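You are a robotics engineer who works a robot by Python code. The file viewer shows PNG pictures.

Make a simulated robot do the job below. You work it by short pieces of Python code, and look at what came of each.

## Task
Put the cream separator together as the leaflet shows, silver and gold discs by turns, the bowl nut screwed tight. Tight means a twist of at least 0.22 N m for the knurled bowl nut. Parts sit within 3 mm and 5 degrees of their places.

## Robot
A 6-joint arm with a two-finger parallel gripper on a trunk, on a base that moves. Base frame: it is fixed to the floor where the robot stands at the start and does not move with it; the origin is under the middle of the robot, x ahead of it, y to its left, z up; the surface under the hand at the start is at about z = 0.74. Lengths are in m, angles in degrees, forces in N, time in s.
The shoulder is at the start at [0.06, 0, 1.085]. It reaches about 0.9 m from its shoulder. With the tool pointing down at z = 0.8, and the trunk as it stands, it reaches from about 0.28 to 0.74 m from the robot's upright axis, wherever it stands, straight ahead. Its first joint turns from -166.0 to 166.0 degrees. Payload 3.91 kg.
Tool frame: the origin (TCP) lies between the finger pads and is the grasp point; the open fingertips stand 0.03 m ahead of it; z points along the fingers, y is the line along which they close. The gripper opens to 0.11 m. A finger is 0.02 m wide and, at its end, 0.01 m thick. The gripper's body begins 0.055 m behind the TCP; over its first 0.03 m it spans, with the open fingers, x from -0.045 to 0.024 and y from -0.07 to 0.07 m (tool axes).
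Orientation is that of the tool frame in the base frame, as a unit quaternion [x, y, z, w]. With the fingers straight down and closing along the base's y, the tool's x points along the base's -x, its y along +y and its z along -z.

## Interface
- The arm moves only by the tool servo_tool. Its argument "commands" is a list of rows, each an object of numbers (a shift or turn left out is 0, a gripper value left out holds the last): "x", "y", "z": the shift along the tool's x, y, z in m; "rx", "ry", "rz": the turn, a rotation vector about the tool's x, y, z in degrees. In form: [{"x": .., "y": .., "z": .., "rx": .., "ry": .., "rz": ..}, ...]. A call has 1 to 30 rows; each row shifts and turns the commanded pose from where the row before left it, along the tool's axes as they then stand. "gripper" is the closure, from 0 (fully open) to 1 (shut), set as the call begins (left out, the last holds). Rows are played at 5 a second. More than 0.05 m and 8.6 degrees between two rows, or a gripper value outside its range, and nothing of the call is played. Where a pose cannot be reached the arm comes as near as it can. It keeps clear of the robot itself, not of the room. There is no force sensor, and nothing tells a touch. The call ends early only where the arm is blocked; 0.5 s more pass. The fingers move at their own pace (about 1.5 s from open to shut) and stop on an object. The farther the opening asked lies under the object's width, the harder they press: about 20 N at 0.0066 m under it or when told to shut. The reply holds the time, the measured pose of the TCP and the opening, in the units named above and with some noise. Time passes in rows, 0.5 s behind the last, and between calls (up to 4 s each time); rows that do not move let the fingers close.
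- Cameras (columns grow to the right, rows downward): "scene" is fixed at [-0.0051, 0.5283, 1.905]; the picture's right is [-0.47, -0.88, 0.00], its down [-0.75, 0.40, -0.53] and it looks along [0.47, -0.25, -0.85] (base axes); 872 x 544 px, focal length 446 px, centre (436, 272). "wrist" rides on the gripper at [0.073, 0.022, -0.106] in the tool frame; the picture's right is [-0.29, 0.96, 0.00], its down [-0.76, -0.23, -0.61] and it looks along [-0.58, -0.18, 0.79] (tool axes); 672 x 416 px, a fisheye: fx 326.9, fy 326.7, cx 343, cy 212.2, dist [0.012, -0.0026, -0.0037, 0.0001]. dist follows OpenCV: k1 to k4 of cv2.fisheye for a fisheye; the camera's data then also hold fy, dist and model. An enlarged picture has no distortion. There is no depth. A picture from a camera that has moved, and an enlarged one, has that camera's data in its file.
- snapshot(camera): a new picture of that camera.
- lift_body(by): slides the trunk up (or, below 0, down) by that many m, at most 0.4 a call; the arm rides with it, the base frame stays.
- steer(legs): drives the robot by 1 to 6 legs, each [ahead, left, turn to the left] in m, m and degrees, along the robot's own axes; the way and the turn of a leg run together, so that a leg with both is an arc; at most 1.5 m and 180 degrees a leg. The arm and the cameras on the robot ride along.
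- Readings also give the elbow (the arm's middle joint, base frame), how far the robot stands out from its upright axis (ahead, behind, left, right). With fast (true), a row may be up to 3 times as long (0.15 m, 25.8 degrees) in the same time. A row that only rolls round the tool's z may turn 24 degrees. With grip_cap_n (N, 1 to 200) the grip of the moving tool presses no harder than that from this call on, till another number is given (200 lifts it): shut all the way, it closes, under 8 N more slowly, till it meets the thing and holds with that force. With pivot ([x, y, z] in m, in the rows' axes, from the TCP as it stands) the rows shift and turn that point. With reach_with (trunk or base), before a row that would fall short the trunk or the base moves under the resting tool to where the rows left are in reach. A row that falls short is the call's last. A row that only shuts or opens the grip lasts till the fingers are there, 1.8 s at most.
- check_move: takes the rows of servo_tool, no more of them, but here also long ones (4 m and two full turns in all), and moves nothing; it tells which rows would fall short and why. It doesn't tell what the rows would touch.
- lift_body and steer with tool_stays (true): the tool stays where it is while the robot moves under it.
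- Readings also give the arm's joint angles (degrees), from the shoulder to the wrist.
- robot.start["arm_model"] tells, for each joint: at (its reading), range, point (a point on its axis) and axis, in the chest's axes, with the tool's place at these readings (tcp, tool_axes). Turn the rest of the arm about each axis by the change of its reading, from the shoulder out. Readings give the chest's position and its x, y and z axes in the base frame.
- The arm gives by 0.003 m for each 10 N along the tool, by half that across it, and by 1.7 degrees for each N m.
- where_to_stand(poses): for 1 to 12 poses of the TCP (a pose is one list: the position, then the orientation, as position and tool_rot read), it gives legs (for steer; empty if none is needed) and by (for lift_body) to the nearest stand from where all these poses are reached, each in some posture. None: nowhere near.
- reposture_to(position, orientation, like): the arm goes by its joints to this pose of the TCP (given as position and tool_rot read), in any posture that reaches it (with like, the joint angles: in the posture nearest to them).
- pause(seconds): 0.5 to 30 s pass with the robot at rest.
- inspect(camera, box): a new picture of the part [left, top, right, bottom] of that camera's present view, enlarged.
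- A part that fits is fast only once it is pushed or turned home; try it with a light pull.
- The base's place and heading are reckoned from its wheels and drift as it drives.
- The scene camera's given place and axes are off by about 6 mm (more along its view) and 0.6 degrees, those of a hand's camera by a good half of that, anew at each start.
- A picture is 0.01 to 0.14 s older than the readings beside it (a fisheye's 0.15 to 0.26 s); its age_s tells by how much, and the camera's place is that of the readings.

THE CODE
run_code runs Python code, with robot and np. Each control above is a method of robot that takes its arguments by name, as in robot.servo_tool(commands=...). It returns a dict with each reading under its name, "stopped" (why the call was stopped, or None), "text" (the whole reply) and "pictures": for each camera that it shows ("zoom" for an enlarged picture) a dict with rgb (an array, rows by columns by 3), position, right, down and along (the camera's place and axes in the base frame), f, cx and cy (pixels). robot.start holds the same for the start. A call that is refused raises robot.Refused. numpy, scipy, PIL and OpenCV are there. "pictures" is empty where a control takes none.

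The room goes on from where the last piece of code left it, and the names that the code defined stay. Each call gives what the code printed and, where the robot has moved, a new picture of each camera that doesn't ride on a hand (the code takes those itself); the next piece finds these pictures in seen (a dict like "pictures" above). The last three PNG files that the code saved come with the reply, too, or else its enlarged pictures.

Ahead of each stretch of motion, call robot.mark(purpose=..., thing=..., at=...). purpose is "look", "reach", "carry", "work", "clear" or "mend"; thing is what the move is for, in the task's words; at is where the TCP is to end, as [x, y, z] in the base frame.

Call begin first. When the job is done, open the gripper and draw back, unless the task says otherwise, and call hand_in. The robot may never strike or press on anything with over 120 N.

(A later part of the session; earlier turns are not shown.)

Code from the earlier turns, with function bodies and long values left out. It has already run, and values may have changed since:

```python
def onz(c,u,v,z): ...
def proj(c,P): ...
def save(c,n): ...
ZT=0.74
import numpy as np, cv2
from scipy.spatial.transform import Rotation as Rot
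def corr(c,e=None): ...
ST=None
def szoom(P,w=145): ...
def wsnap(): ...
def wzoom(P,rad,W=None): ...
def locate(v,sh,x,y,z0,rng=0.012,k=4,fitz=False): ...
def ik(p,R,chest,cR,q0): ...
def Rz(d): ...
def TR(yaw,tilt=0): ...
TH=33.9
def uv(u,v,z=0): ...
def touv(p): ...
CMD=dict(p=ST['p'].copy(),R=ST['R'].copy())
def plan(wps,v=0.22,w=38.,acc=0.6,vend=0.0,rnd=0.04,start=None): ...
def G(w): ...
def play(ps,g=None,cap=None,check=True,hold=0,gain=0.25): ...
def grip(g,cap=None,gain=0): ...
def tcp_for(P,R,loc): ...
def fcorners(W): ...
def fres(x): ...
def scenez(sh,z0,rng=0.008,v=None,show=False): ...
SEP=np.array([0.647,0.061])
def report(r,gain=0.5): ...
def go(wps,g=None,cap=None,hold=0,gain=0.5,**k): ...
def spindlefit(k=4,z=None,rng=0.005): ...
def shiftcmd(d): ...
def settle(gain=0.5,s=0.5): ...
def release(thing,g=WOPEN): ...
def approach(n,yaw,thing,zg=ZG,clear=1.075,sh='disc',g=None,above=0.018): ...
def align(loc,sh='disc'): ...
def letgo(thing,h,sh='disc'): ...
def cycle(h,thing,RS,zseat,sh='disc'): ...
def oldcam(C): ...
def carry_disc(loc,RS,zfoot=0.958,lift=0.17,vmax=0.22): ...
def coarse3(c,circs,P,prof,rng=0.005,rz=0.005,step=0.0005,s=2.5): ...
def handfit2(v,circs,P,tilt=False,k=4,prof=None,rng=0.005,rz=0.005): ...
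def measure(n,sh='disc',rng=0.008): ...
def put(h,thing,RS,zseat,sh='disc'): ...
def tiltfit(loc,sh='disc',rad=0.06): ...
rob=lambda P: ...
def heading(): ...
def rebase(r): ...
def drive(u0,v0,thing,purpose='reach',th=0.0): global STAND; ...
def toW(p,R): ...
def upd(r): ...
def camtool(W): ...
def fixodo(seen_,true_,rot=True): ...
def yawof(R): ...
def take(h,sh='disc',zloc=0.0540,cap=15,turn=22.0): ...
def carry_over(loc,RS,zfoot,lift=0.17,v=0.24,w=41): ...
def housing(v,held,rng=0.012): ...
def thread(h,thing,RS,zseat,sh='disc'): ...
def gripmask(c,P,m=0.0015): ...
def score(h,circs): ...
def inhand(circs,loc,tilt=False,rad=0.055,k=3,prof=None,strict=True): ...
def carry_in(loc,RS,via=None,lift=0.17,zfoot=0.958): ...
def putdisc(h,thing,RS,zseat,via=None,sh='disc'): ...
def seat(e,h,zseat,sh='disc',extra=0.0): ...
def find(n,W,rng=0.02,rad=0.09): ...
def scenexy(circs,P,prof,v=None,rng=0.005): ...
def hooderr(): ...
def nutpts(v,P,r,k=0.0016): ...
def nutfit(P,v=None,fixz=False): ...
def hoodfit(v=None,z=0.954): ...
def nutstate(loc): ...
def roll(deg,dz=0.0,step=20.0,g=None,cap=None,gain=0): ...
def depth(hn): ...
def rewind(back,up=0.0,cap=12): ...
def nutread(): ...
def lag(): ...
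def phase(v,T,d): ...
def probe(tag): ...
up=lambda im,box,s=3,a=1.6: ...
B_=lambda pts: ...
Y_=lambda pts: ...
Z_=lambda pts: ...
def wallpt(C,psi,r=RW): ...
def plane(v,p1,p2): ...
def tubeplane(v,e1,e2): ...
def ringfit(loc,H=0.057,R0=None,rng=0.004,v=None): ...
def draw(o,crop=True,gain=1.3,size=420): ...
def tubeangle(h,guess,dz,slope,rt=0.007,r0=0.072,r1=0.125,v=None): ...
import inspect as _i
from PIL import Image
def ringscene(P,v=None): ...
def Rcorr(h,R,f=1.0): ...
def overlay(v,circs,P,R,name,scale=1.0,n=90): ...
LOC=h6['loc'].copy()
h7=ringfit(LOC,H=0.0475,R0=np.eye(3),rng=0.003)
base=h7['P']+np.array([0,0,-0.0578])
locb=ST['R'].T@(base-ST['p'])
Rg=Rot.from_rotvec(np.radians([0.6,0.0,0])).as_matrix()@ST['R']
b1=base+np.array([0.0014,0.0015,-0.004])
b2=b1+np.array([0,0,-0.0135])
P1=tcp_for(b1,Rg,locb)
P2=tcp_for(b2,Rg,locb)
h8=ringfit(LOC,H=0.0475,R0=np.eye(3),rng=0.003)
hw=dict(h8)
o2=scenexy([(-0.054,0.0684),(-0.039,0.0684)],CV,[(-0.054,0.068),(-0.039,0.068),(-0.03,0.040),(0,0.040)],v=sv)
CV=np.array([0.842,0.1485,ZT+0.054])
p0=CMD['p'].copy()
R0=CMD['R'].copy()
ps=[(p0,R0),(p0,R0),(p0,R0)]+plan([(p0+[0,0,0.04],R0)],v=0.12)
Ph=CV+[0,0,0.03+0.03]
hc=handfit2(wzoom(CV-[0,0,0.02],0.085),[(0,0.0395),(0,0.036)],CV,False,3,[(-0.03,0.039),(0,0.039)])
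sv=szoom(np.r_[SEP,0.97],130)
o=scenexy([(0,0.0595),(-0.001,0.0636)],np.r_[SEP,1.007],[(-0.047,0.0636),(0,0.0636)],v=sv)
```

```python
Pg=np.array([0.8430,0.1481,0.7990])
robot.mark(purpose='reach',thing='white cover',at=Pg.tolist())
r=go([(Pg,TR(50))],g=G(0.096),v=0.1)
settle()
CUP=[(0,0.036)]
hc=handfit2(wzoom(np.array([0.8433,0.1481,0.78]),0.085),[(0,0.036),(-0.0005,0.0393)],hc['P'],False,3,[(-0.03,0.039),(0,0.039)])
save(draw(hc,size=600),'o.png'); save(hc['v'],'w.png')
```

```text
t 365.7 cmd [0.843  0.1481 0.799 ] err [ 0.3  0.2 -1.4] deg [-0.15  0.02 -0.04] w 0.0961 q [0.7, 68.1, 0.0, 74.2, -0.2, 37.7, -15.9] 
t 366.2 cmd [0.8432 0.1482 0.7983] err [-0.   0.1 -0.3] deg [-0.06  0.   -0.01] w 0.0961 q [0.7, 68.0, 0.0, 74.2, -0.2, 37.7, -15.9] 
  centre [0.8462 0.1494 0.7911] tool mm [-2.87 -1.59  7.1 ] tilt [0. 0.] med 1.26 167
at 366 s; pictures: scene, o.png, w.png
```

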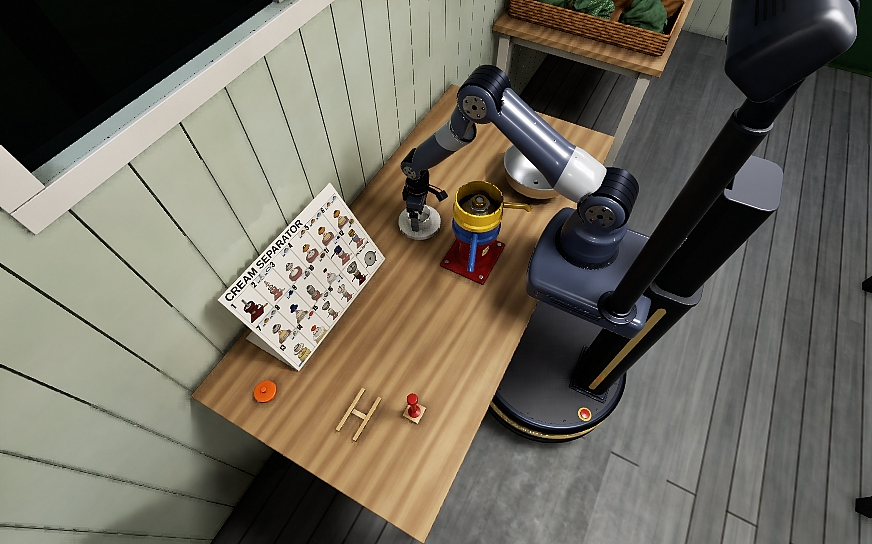

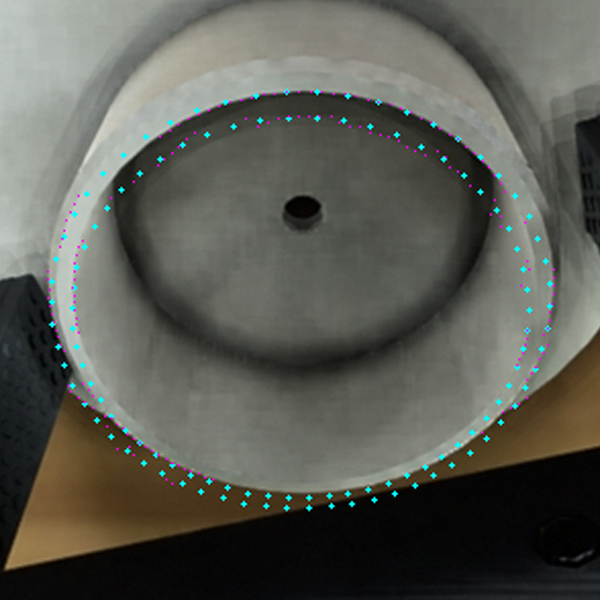

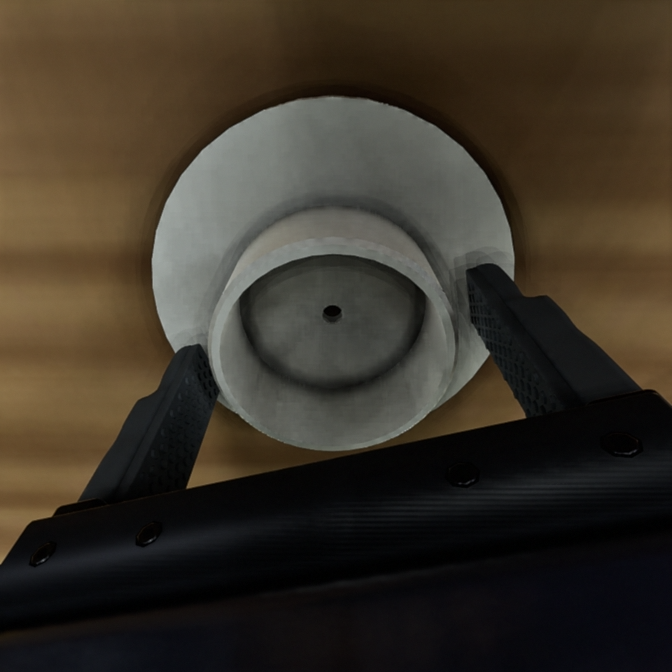

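```python
r=grip(1.0,20)
print(ST['w'])
settle(0)
v=wzoom(np.array([0.8433,0.1481,0.78]),0.085)
hc=handfit2(v,[(0,0.036)],np.array([0.8432,0.1482,0.7905]),False,3,None,0.002,0.003)
hfl=handfit2(v,[(0,0.0684)],np.array([0.8432,0.1482,0.7555]),False,3,[(0,0.039),(0.035,0.039)],0.003,0.005)
save(draw(hc,size=600),'o.png'); save(draw(hfl,size=600),'o2.png')
```

```text
t 367.4 cmd [0.8431 0.1483 0.7982] err [ 0.4 -0.2  1.7] deg [-0.09 -0.01 -0.01] w 0.0786 q [0.7, 68.1, 0.0, 74.1, -0.3, 38.0, -15.9] 
0.0786
t 367.9 cmd [0.8431 0.1483 0.7982] err [ 0.4 -0.3  1.7] deg [-0.16 -0.03 -0.02] w 0.0786 q [0.7, 68.1, 0.0, 74.1, -0.4, 38.0, -15.8] 
  centre [0.8424 0.1463 0.7945] tool mm [ 1.97 -0.73  3.68] tilt [-0.  0.] med 0.45 99
  centre [0.8424 0.1476 0.754 ] tool mm [ 0.9   0.2  44.12] tilt [ 0. -0.] med 0.25 97
at 368 s; pictures: scene, o.png, o2.png
```

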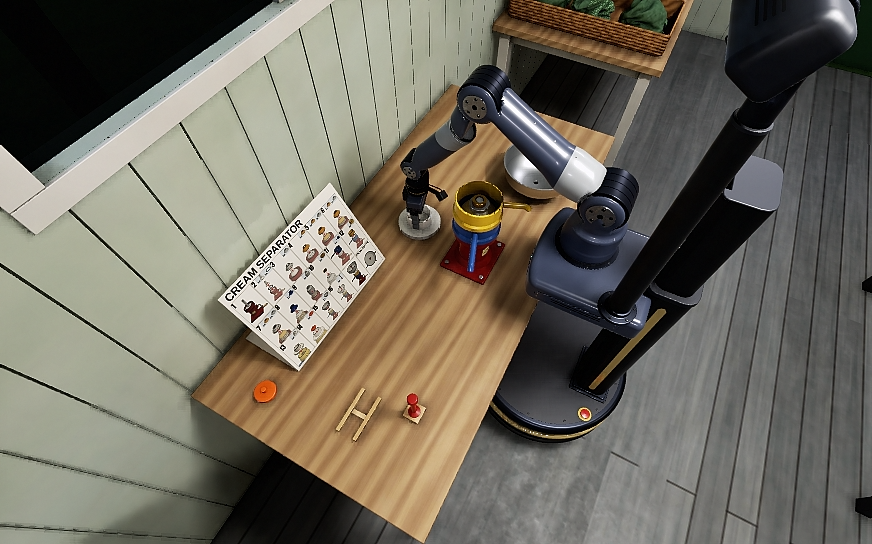

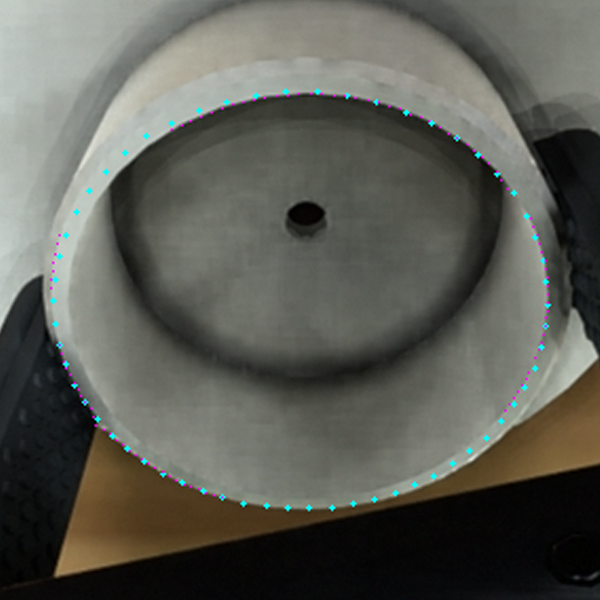

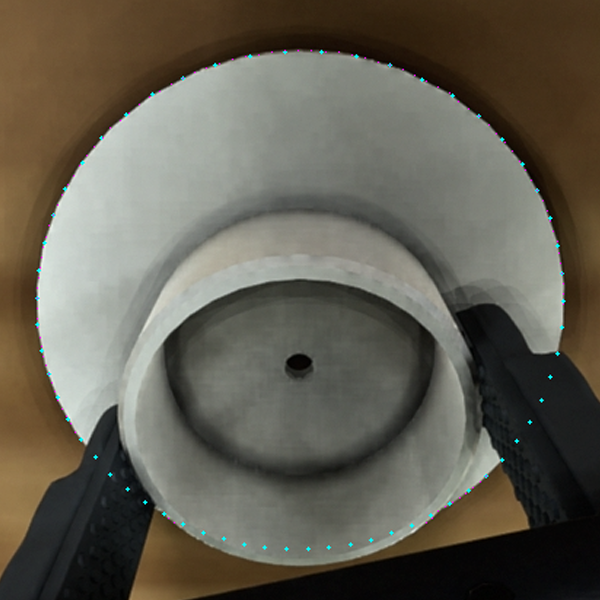

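```python
LOCB=np.array([0.0009,0.0002,0.0600])     # cover's base centre in the tool frame
YS=np.array([0.6487,0.0612])              # yellow top in scene terms at z=1.007
Rg=TR(50)
Pg=tcp_for(np.array([0.6475,0.0610,1.016]),Rg,LOCB); print(Pg)
p0=CMD['p'].copy()
robot.mark(purpose='carry',thing='white cover',at=Pg.tolist())
wps=[(np.array([0.828,0.141,1.10]),Rg,0.07),(Pg+[0.0,0,0.022],Rg,0.02),(Pg,Rg)]
ps=plan(wps)
for p,R in ps: print(np.round(p,3), 'gap',round(np.linalg.norm(p[:2]-SEP)-0.138,3),'base z',round(p[2]-0.06,3))
```

```text
[0.6482 0.0616 1.076 ]
[0.843 0.148 0.81 ] gap 0.076 base z 0.75
[0.841 0.147 0.845] gap 0.074 base z 0.785
[0.839 0.146 0.887] gap 0.072 base z 0.827
[0.837 0.145 0.929] gap 0.069 base z 0.869
[0.834 0.144 0.972] gap 0.067 base z 0.912
[0.832 0.143 1.014] gap 0.065 base z 0.954
[0.828 0.141 1.054] gap 0.06 base z 0.994
[0.813 0.135 1.082] gap 0.044 base z 1.022
[0.787 0.123 1.097] gap 0.016 base z 1.037
[0.751 0.107 1.099] gap -0.024 base z 1.039
[0.712 0.09  1.099] gap -0.067 base z 1.039
[0.676 0.074 1.098] gap -0.106 base z 1.038
[0.654 0.064 1.094] gap -0.131 base z 1.034
[0.648 0.062 1.082] gap -0.136 base z 1.022
[0.648 0.062 1.076] gap -0.137 base z 1.016
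at 368 s; pictures: none, as the robot has not moved
```

```python
r=play(ps,gain=0.5)
settle()
B=ST['p']+ST['R']@LOCB
v=wzoom(B+[0,0,0.03],0.085)
hfl=handfit2(v,[(0,0.0684)],B+[0,0,0.0158],False,3,[(0,0.039),(0.035,0.039)],0.003,0.005)
sv=szoom(np.r_[SEP,1.01],100)
prof=[(0,0.068),(0.0145,0.068),(0.016,0.039),(0.052,0.039)]
oc=scenexy([(0,0.0684),(0.0148,0.0684)],B,prof,v=sv)
save(draw(oc,size=700),'o.png'); save(sv,'s.png'); save(v,'w.png')
```

```text
t 372.0 cmd [0.6482 0.0616 1.076 ] err [-1.5 -0.3 -0.2] deg [-0.26 -0.08 -0.03] w 0.0786 q [-6.4, 10.0, 0.0, 112.8, -0.2, 57.4, -8.9] 
t 372.5 cmd [0.6475 0.0614 1.0759] err [-0.8 -0.2 -0. ] deg [-0.1  -0.04 -0.02] w 0.0786 q [-6.4, 10.0, 0.0, 112.8, -0.2, 57.4, -8.9] 
  centre [0.6465 0.0606 1.0316] tool mm [ 0.86  0.17 44.25] tilt [ 0. -0.] med 0.26 90
  scene xy [0.6471 0.0612] off [ 0.2 -0.4] 1.04 161
at 373 s; pictures: scene, o.png, s.png, w.png
```

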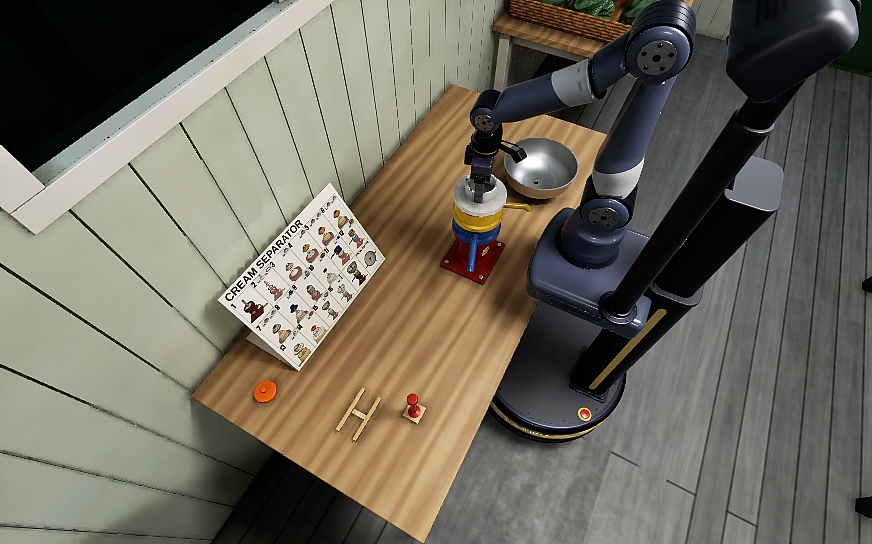

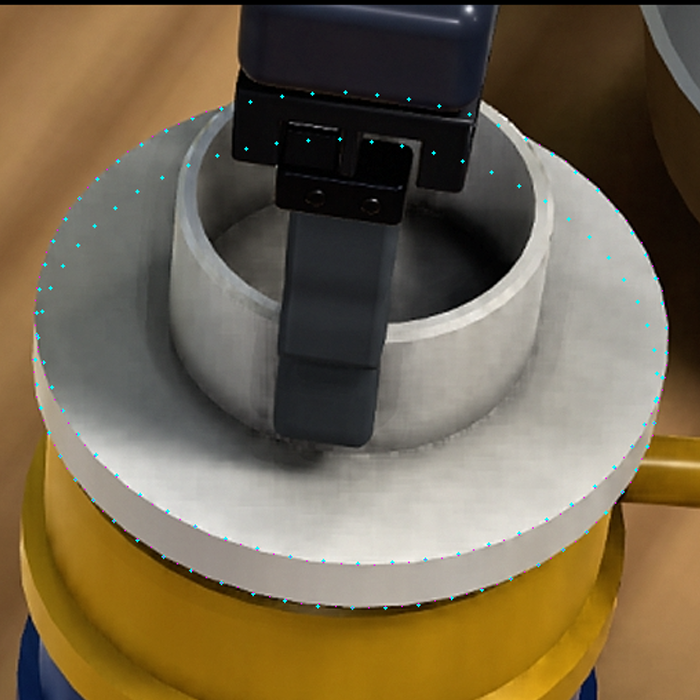

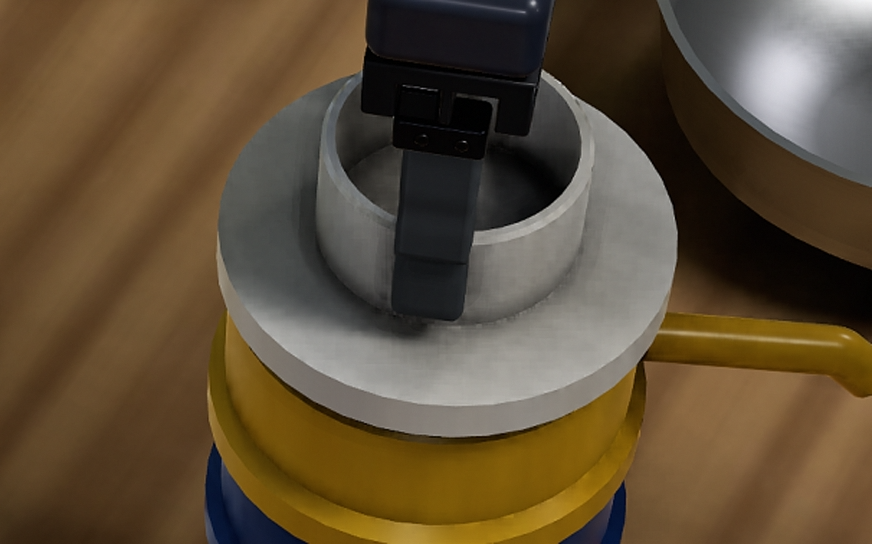

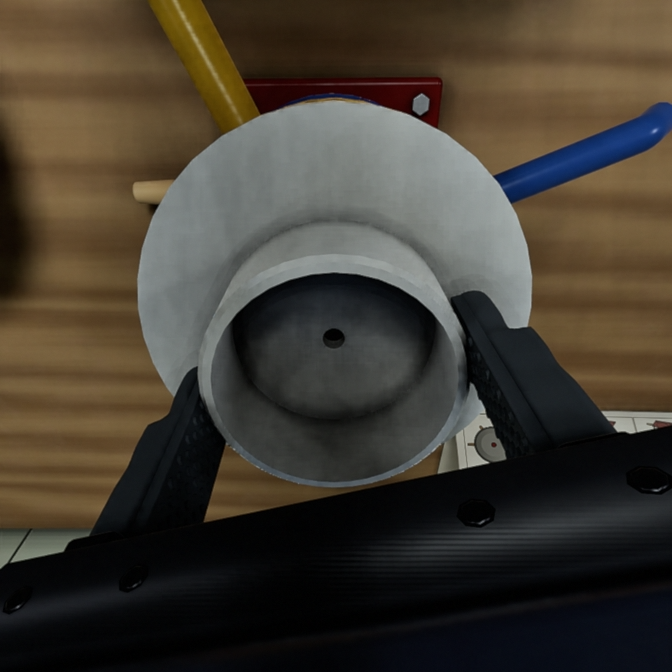

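```python
p0=ST['p'].copy(); Rg=ST['R'].copy()
P2=p0+[0.0007,0.0001,-0.0190]
robot.mark(purpose='carry',thing='white cover',at=P2.tolist())
r=go([(P2,Rg)],v=0.02,gain=0)
settle(0)
B=ST['meas'][0]+ST['R']@LOCB; print('base',B)
v=wzoom(B+[0,0,0.03],0.085)
hfl=handfit2(v,[(0,0.0684)],ST['p']+ST['R']@LOCB+[0,0,0.0158],False,3,[(0,0.039),(0.035,0.039)],0.003,0.005)
sv=szoom(np.r_[SEP,1.0],100)
oc=scenexy([(0,0.0684),(0.0148,0.0684)],B,prof,v=sv)
save(draw(oc,size=700),'o.png'); save(sv,'s.png')
```

```text
t 373.8 cmd [0.6478 0.0614 1.0569] err [ 0.7 -0.5  0.2] deg [-0.09  0.08  0.02] w 0.0786 q [-6.2, 12.4, 0.0, 114.1, -0.2, 53.6, -9.1] 
t 374.3 cmd [0.6478 0.0614 1.0569] err [0.2 0.5 0.6] deg [-0.05  0.04 -0.02] w 0.0786 q [-6.3, 12.4, 0.0, 114.0, -0.2, 53.7, -9.0] 
base [0.6473 0.0611 0.9974]
  centre [0.6471 0.0607 1.0126] tool mm [ 0.9   0.17 44.3 ] tilt [ 0. -0.] med 0.26 96
  scene xy [0.6487 0.0617] off [-1.4 -0.9] 0.98 159
at 374 s; pictures: scene, o.png, s.png
```

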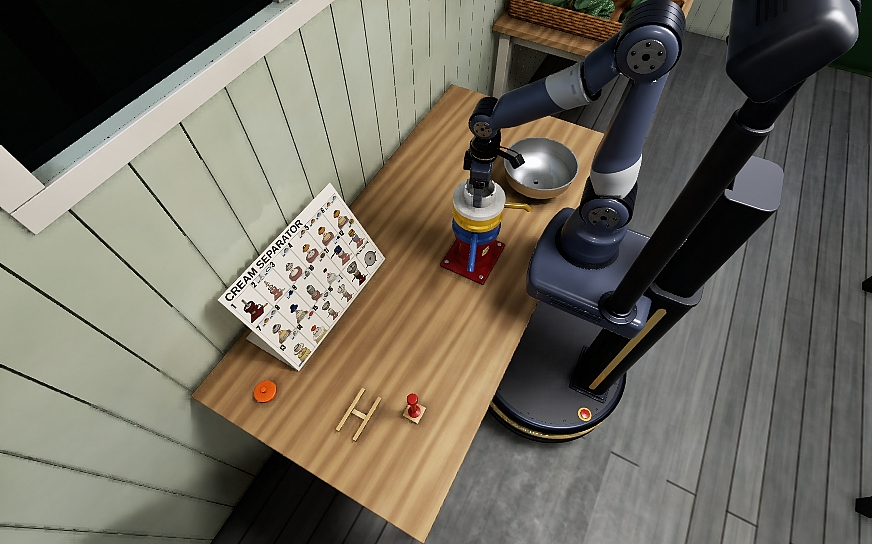

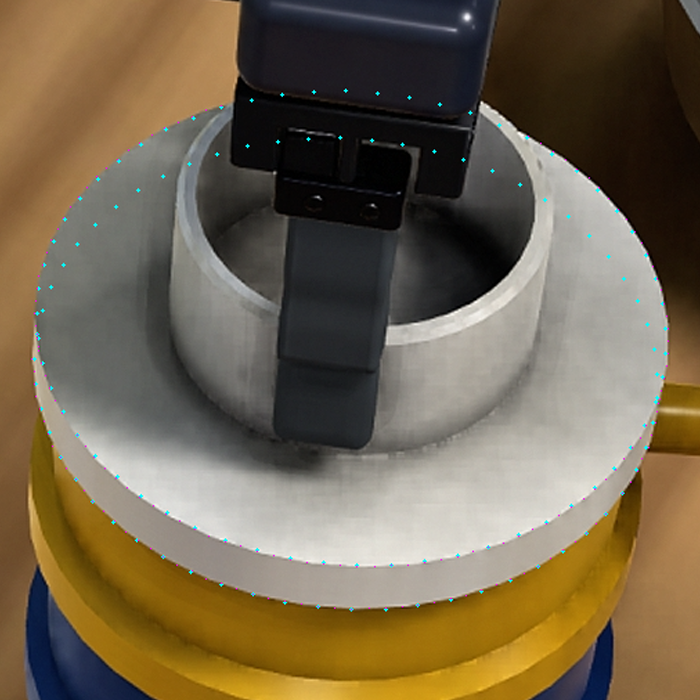

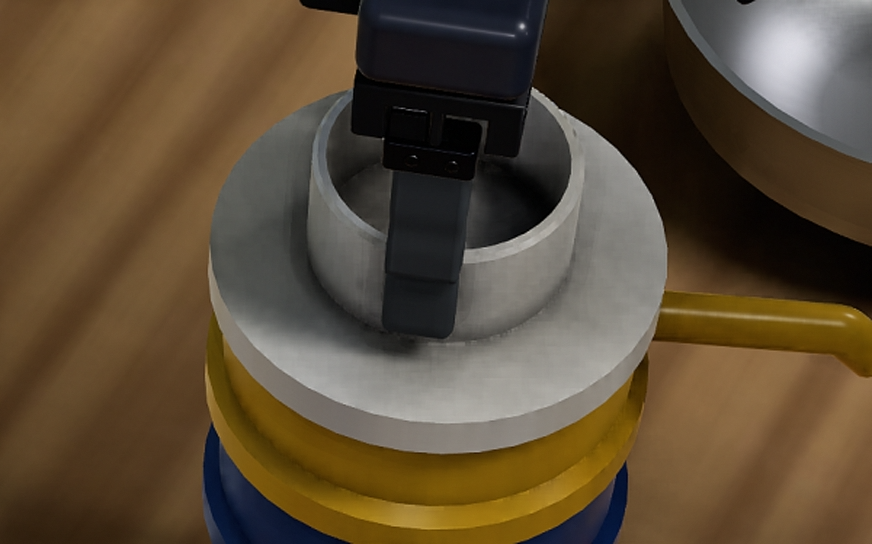

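```python
FL=np.array([0.534,0.762,ZT+0.01])
fv=szoom(FL,45); save(fv,'f.png')
tv=szoom(np.array([0.804,-0.287,0.80]),110); save(tv,'t.png')
pv=szoom(np.array([0.2985,0.4406,0.80]),70); save(pv,'p.png')
for j in robot.start['arm_model'] if isinstance(robot.start['arm_model'],list) else [robot.start['arm_model']]: print(j)
```

```text
{'at': [-17.59, 3.31, 0.0, 92.97, 0.0, 83.73, 17.59], 'range': [[-164.0, 164.0], [-84.0, 118.0], [0.0, 0.0], [2.0, 152.0], [-164.0, 164.0], [-115.0, 115.0], [-172.0, 172.0]], 'point': [[0.0598, -0.0006, -0.1655], [0.0598, -0.0006, 0.0002], [0.0658, 0.0012, 0.1092], [0.0512, -0.0036, 0.3653], [0.15, 0.0278, 0.3238], [0.3665, 0.0964, 0.2989], [0.3665, 0.0965, 0.2289]], 'axis': [[0.0002, 0.0006, -1.0], [-0.3023, 0.9532, 0.0005], [0.0, 0.0, 0.0], [-0.3023, 0.9532, 0.0005], [0.9475, 0.3005, -0.1089], [-0.3023, 0.9532, 0.0005], [0.0001, 0.0005, -1.0]], 'slides': [False, False, False, False, False, False, False], 'tcp': [0.3665, 0.0965, 0.0939], 'tool_axes': [[-1.0, 0.0, -0.0001], [0.0, 1.0, 0.0005], [0.0001, 0.0005, -1.0]]}
at 374 s; pictures: f.png, t.png, p.png
```

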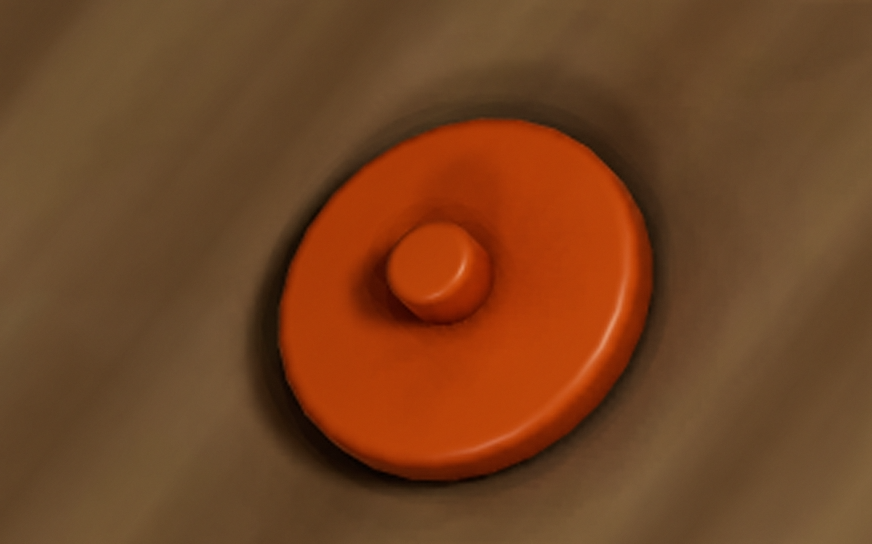

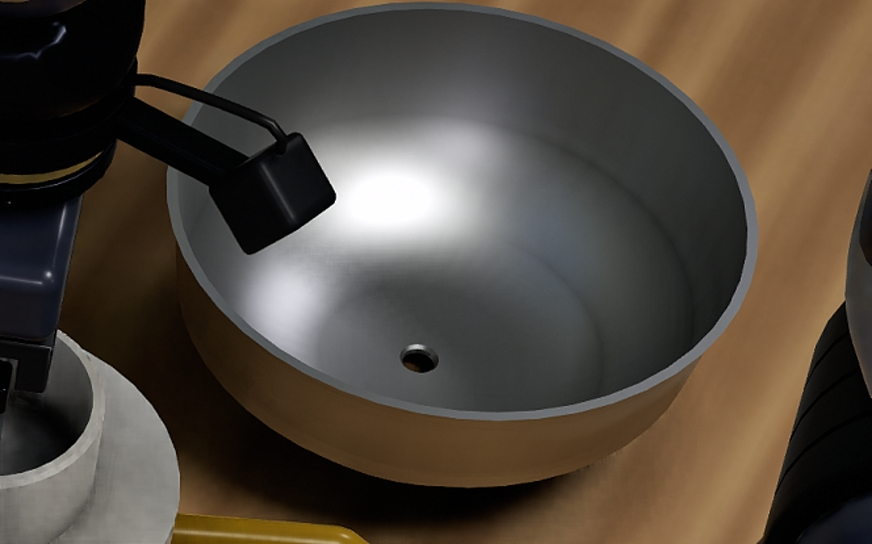

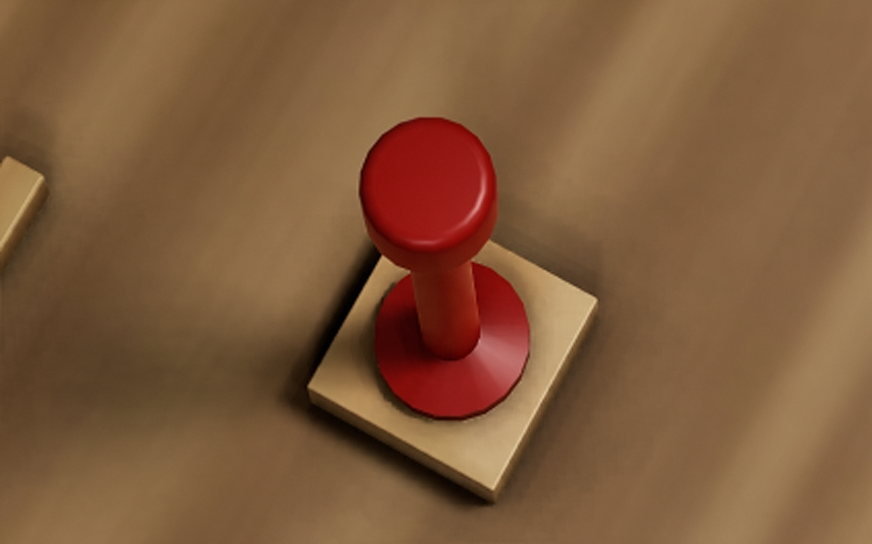

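```python
r1=robot.inspect(camera='scene',box=[280,300,380,372]); Image.fromarray(r1['pictures']['zoom']['rgb']).save('l1.png')
r2=robot.inspect(camera='scene',box=[315,235,395,320]); Image.fromarray(r2['pictures']['zoom']['rgb']).save('l2.png')
tv=wzoom(np.array([0.804,-0.287,0.78]),0.16); save(tv,'t.png')
def tst(name,p,R,u0=0.25,v0=0.0,zc=1.124,q0=None):
    ch=uv(u0,v0,zc)
    d=np.array(p)[:2]-uv(u0+0.06,v0)[:2]; ad=np.degrees(np.arctan2(d[1],d[0]))
    q0=[TH-ad,30,0,90,0,60,ad-yawof(R)]
    o=ik(np.array(p),R,ch,Rz(TH),np.array(q0,float))
    print(name,[np.round(x,3) for x in o] if isinstance(o,tuple) else np.round(o,1))
tst('float',[0.534,0.762,0.778],TR(-56))
tst('float up',[0.534,0.762,0.86],TR(-56))
tst('cup',np.r_[SEP,1.05],TR(-56))
tst('cup up',np.r_[SEP,1.12],TR(-56))
tst('plug',[0.2985,0.4406,0.86],TR(0))
tst('plug in',np.r_[SEP,1.17],TR(0))
tst('plug over',np.r_[SEP,1.30],TR(0))
for a in (110,150,180,200):
    d=np.array([np.cos(np.radians(a+TH)),np.sin(np.radians(a+TH)),0])
    tst('tank %d'%a,np.array([0.804,-0.287,0.83])+0.121*d,TR(a+TH-90))
    tst('tank place',np.r_[SEP,1.16]+0.121*d,TR(a+TH-90))
```

```text
float [array([-30.964,  89.276,   0.   ,  27.105,  -0.022,  63.649, 120.874]), np.float64(0.0)]
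float up [array([-30.967,  79.392,   0.   ,  33.064,  -0.021,  67.574, 120.875]), np.float64(0.0)]
cup [array([49.829, 27.014,  0.   , 95.735, -0.032, 57.235, 40.089]), np.float64(0.0)]
cup up [array([49.823, 21.028,  0.   , 90.199, -0.029, 68.757, 40.087]), np.float64(0.0)]
plug [array([-47.396,  45.527,   0.   , 123.802,  -0.06 ,  10.706,  81.355]), np.float64(0.0)]
plug in [array([ 49.816,  18.031,   0.   ,  84.915,  -0.028,  77.038, -15.91 ]), np.float64(0.0)]
plug over [array([ 49.806,  15.481,   0.   ,  65.664,  -0.028,  98.839, -15.911]), np.float64(0.0)]
tank 110 [array([ 74.753,  73.198,   0.   ,  53.052,  -0.02 ,  53.723, -94.741]), np.float64(0.0)]
tank place [array([ 41.667,   1.645,   0.   , 104.794,  -0.031,  73.55 , -61.658]), np.float64(0.0)]
tank 150 [array([  81.585,   79.059,    0.   ,   39.593,   -0.014,   61.318, -141.578]), np.float64(0.0)]
tank place [array([  57.852,    1.58 ,    0.   ,  104.846,   -0.025,   73.554, -117.845]), np.float64(0.0)]
tank 180 [array([  83.368,   94.277,    0.   ,    6.389,   -0.631,   79.267, -172.   ]), np.float64(5.021)]
tank place [array([  65.627,    8.735,    0.   ,   97.62 ,   -0.022,   73.621, -155.62 ]), np.float64(0.0)]
tank 200 [array([  79.776,   94.207,    0.   ,    7.225,   -9.155,   72.018, -172.   ]), np.float64(70.347)]
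tank place [array([  65.285,   14.849,    0.   ,   90.698,   -2.291,   74.37 , -172.   ]), np.float64(13.002)]
at 374 s; pictures: l1.png, l2.png, t.png
```

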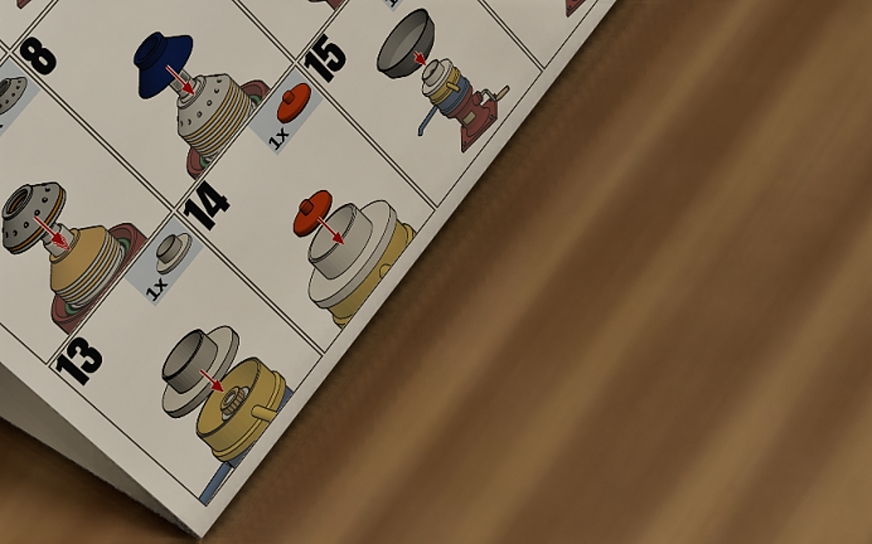

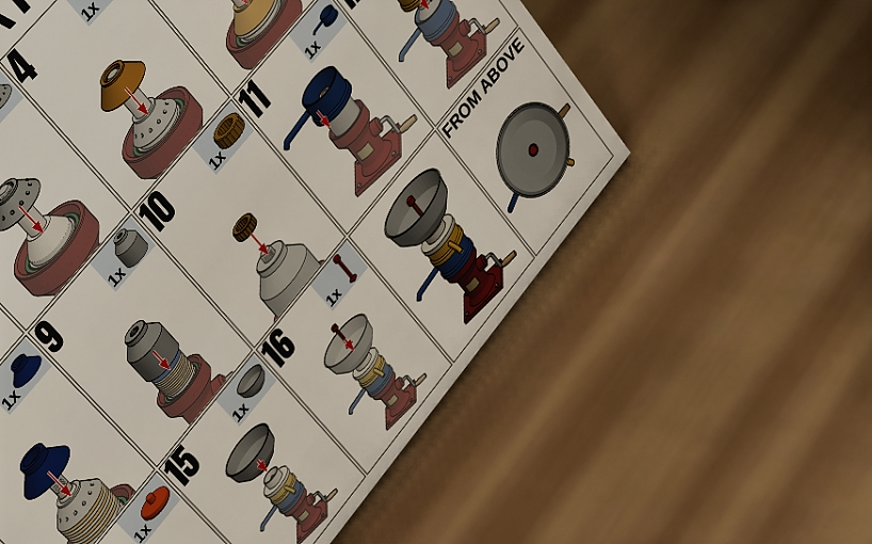

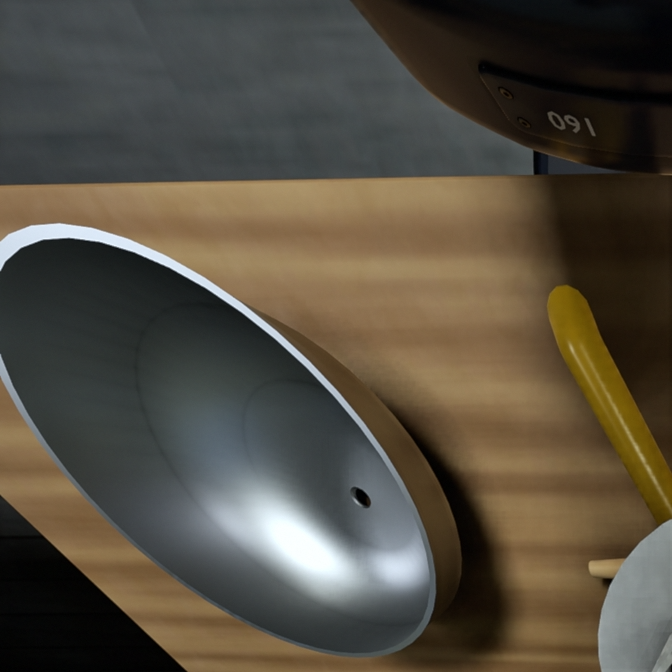

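```python
p0=CMD['p'].copy(); R0=CMD['R'].copy()
robot.mark(purpose='clear',thing='white cover',at=(p0+[0,0,0.05]).tolist())
ps=[(p0,R0),(p0,R0),(p0,R0)]+plan([(p0+[0,0,0.05],R0)],v=0.14)
r=play(ps,g=G(0.098),cap=20,gain=0.5)
settle()
B=np.array([0.6473,0.0611,0.9965])
v=wzoom(B+[0,0,0.03],0.085)
hfl=handfit2(v,[(0,0.0684)],B+[0,0,0.0148],False,3,[(0,0.039),(0.035,0.039)],0.003,0.005)
hcu=handfit2(v,[(0,0.036),(-0.001,0.0396)],B+[0,0,0.051],False,3,None,0.002,0.003)
sv=szoom(np.r_[SEP,1.0],100)
oc=scenexy([(0,0.0684),(0.0148,0.0684)],B,prof,v=sv)
save(draw(hcu,size=600),'o.png'); save(draw(oc,size=600),'o2.png'); save(sv,'s.png')
```

```text
t 376.6 cmd [0.6478 0.0614 1.1069] err [ 1.6 -0.6  0.3] deg [-0.05  0.04  0.02] w 0.0985 q [-6.0, 7.1, 0.0, 109.5, -0.3, 63.6, -9.3] 
t 377.1 cmd [0.6486 0.0611 1.107 ] err [ 1.5 -0.1  0.4] deg [ 0.   -0.04 -0.01] w 0.0985 q [-5.9, 7.1, 0.0, 109.4, -0.3, 63.6, -9.4] 
  centre [0.6465 0.0609 1.0132] tool mm [ 1.73  2.45 94.  ] tilt [-0. -0.] med 0.24 154
  centre [0.6472 0.0615 1.0489] tool mm [ 0.94  2.15 58.28] tilt [-0.  0.] med 0.48 305
  scene xy [0.6487 0.0614] off [-1.4 -0.6] 1.0 161
at 377 s; pictures: scene, o.png, o2.png, s.png
```

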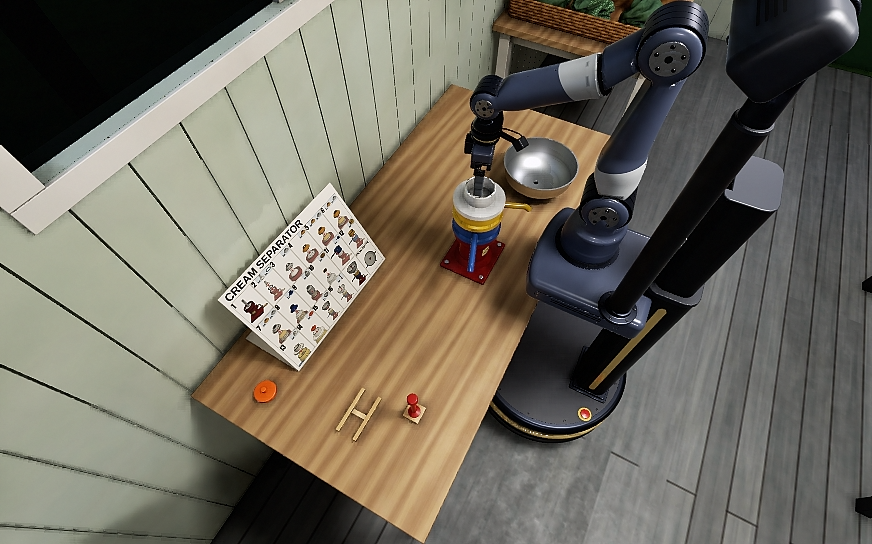

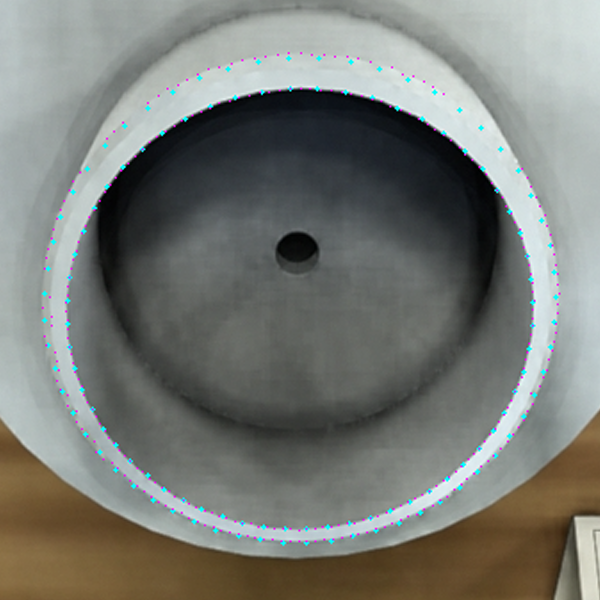

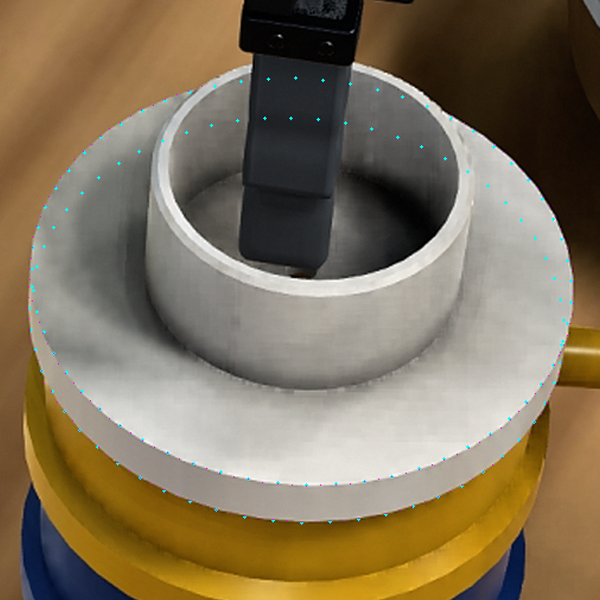

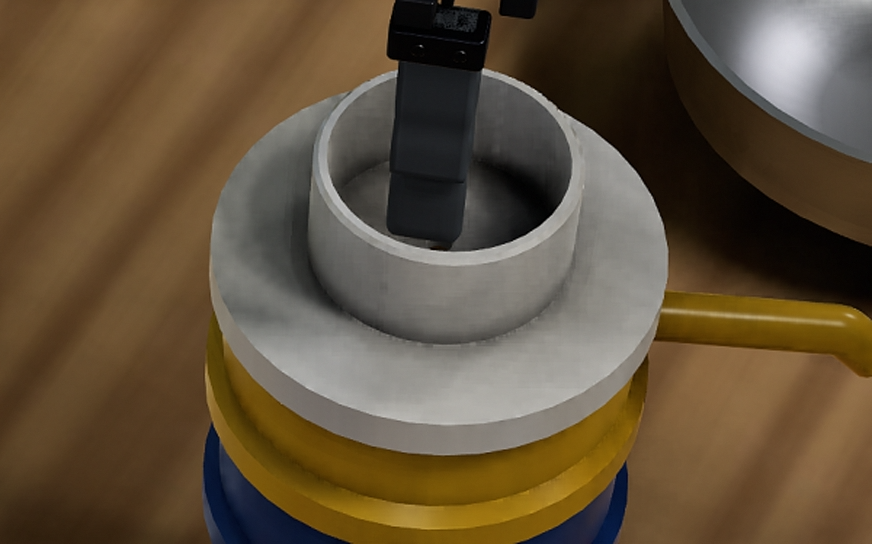

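```python
VCUP=hcu['v']; HCU=hcu; 
print(touv(ST['chest']), ST['base'])
drive(0.258,-0.02,'orange float')
print(touv(ST['chest']), ST['base'], ST['p'], touv(ST['p']))
save(wsnap(),'w.png')
# the cup's floor, from the picture taken before the drive
import cv2
im=np.clip(VCUP['rgb'].astype(float)*1.3,0,255).astype(np.uint8).copy()
px=proj(VCUP,np.array([[hcu['x'],hcu['y'],z] for z in (1.005,1.010,1.015,1.02)])); print(px)
c=np.round(np.array(px)[1][:2]).astype(int)
cr=cv2.resize(im[c[1]-40:c[1]+40,c[0]-40:c[0]+40],None,fx=8,fy=8,interpolation=cv2.INTER_CUBIC)
for q_ in px: cv2.circle(cr,(int((q_[0]-c[0]+40.5)*8),int((q_[1]-c[1]+40.5)*8)),2,(0,255,255),-1)
Image.fromarray(cr).save('o.png')
```

```text
[ 0.2139 -0.3468] [0.38, -0.1753, 35.0]
leg [0.04768517111183766, 0.32627263708031856, 0.0]
t 379.5 cmd [0.5075 0.358  1.1064] err [ 0.5  1.2 -0.1] deg [-0.01 -0.    0.01] w 0.0985 q [-5.9, 7.1, 0.0, 109.4, -0.3, 63.6, -9.3] 
base [ 0.2616 -0.0216] 34.664685488791086 1.1244
t 380.0 cmd [0.5077 0.3586 1.1063] err [ 0.4  0.5 -0.1] deg [-0.    0.01  0.  ] w 0.0985 q [-5.9, 7.1, 0.0, 109.4, -0.3, 63.6, -9.4] 
[ 0.2616 -0.0218] [0.2326, 0.12, 35.6] [0.5079 0.3589 1.1063] [0.6217 0.0146]
[[342.145  331.6645]
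 [342.5056 336.8284]
 [342.8805 342.1969]
 [343.2706 347.7822]]
at 380 s; pictures: scene, w.png, o.png
```

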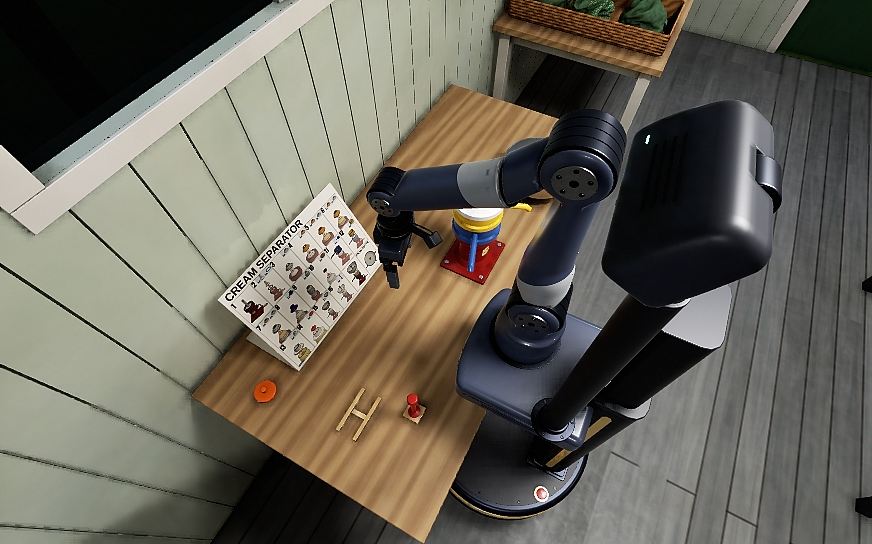

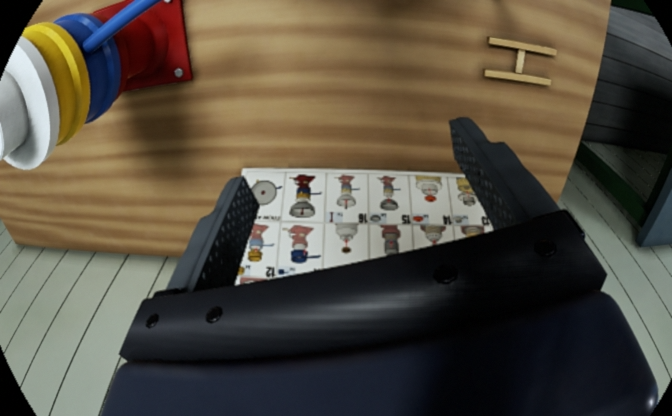

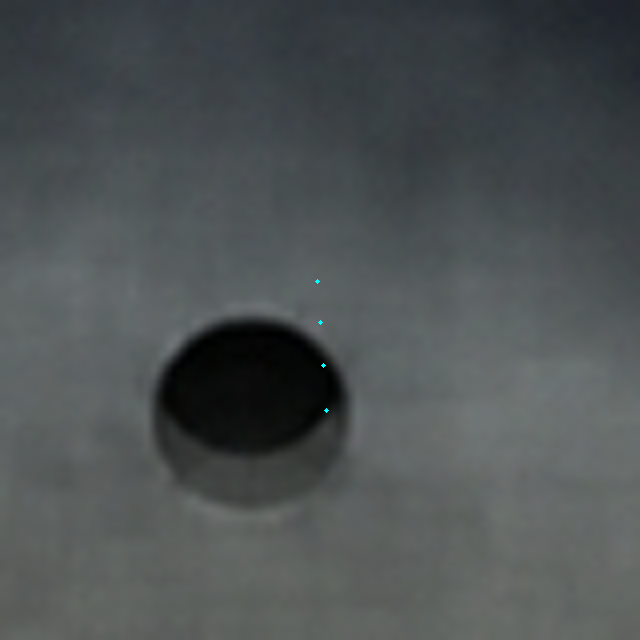

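```python
c=corr(VCUP); print(proj(c,np.array([[hcu['x'],hcu['y'],z] for z in (1.005,1.010,1.015,1.02)])), 'hole centre px', 342.5056-40.5+251/8, 336.8-40.5+410/8, np.round([342.5056,336.8284]))
v=wzoom(np.r_[SEP,0.93],0.17); save(v,'s.png')
v2=wzoom(np.r_[0.534,0.762,0.75],0.1); save(v2,'f.png')
v3=wzoom(np.array([0.2985,0.4406,0.80]),0.09); save(v3,'p.png')
```

```text
[[333.7882 339.9485]
 [333.9148 345.2665]
 [334.0465 350.7967]
 [334.1836 356.5519]] hole centre px 333.3806 347.55 [343. 337.]
at 380 s; pictures: s.png, f.png, p.png
```

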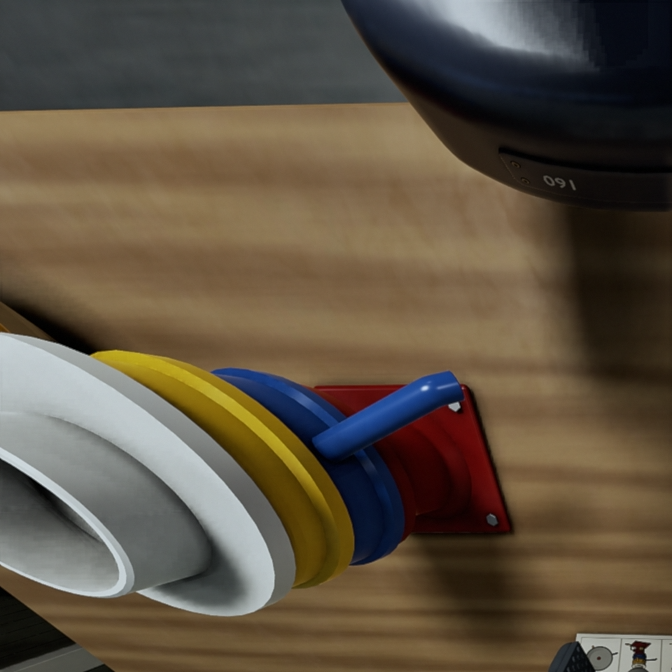

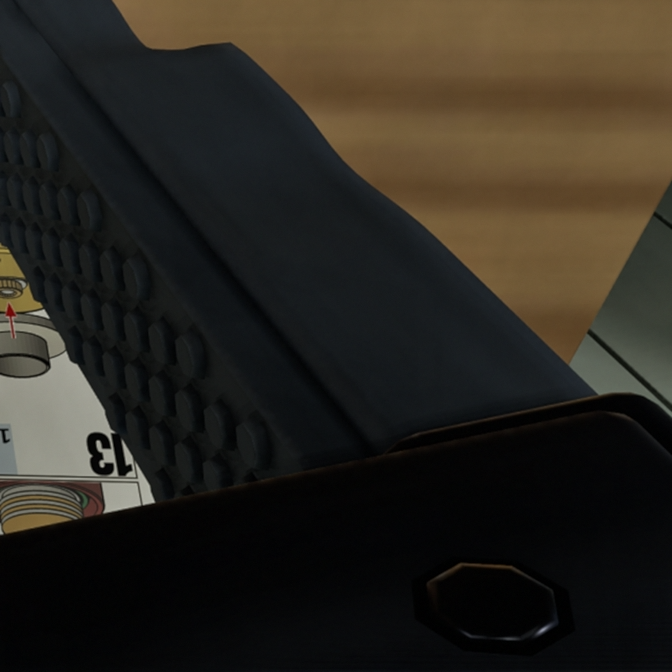

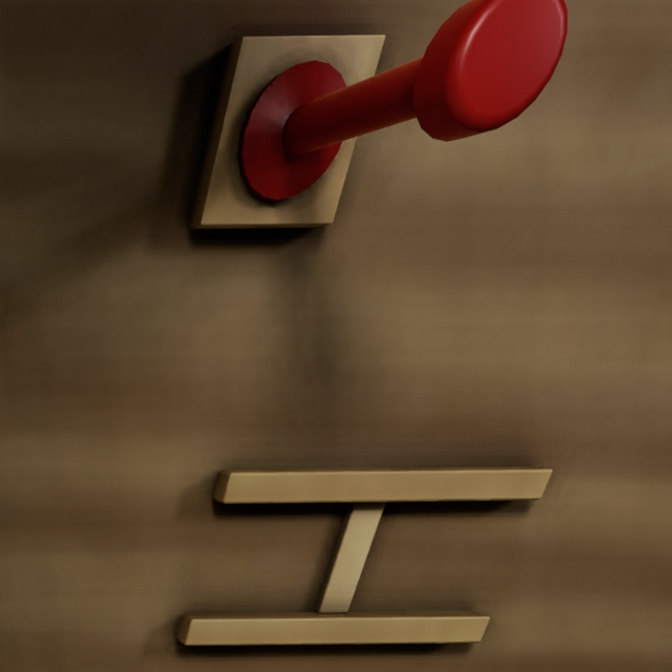

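```python
B=np.array([0.6473,0.0611,0.9975])
r_=locate(corr(v),np.array([B[0],B[1],0,0]) ,dict(c=[(0,0)]),rng=0.01) if False else None
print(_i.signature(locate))
a1=handfit2(v,[(0,0.0684),(0.0148,0.0684),(-0.0485+0.0124,0.0693),(-0.0485,0.0693)],B,False,3,[(-0.0485,0.069),(-0.036,0.069),(-0.032,0.063),(0,0.063),(0.0001,0.068),(0.0148,0.068),(0.015,0.039),(0.05,0.039)],0.016,0.002)
save(draw(a1,size=700),'o.png')
a2=handfit2(v3,[(0,0.016)],np.array([0.2985,0.4406,0.752]),False,3,[(0,0.005),(0.1,0.005)],0.016,0.002)
save(draw(a2,size=500),'o2.png')
print(onz(corr(v3),293,130,0.752))
```

```text
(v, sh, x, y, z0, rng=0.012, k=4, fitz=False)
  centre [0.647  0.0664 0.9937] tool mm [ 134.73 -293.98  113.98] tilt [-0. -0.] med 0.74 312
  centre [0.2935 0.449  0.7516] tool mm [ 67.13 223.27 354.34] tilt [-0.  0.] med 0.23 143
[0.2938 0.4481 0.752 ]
at 380 s; pictures: o.png, o2.png
```

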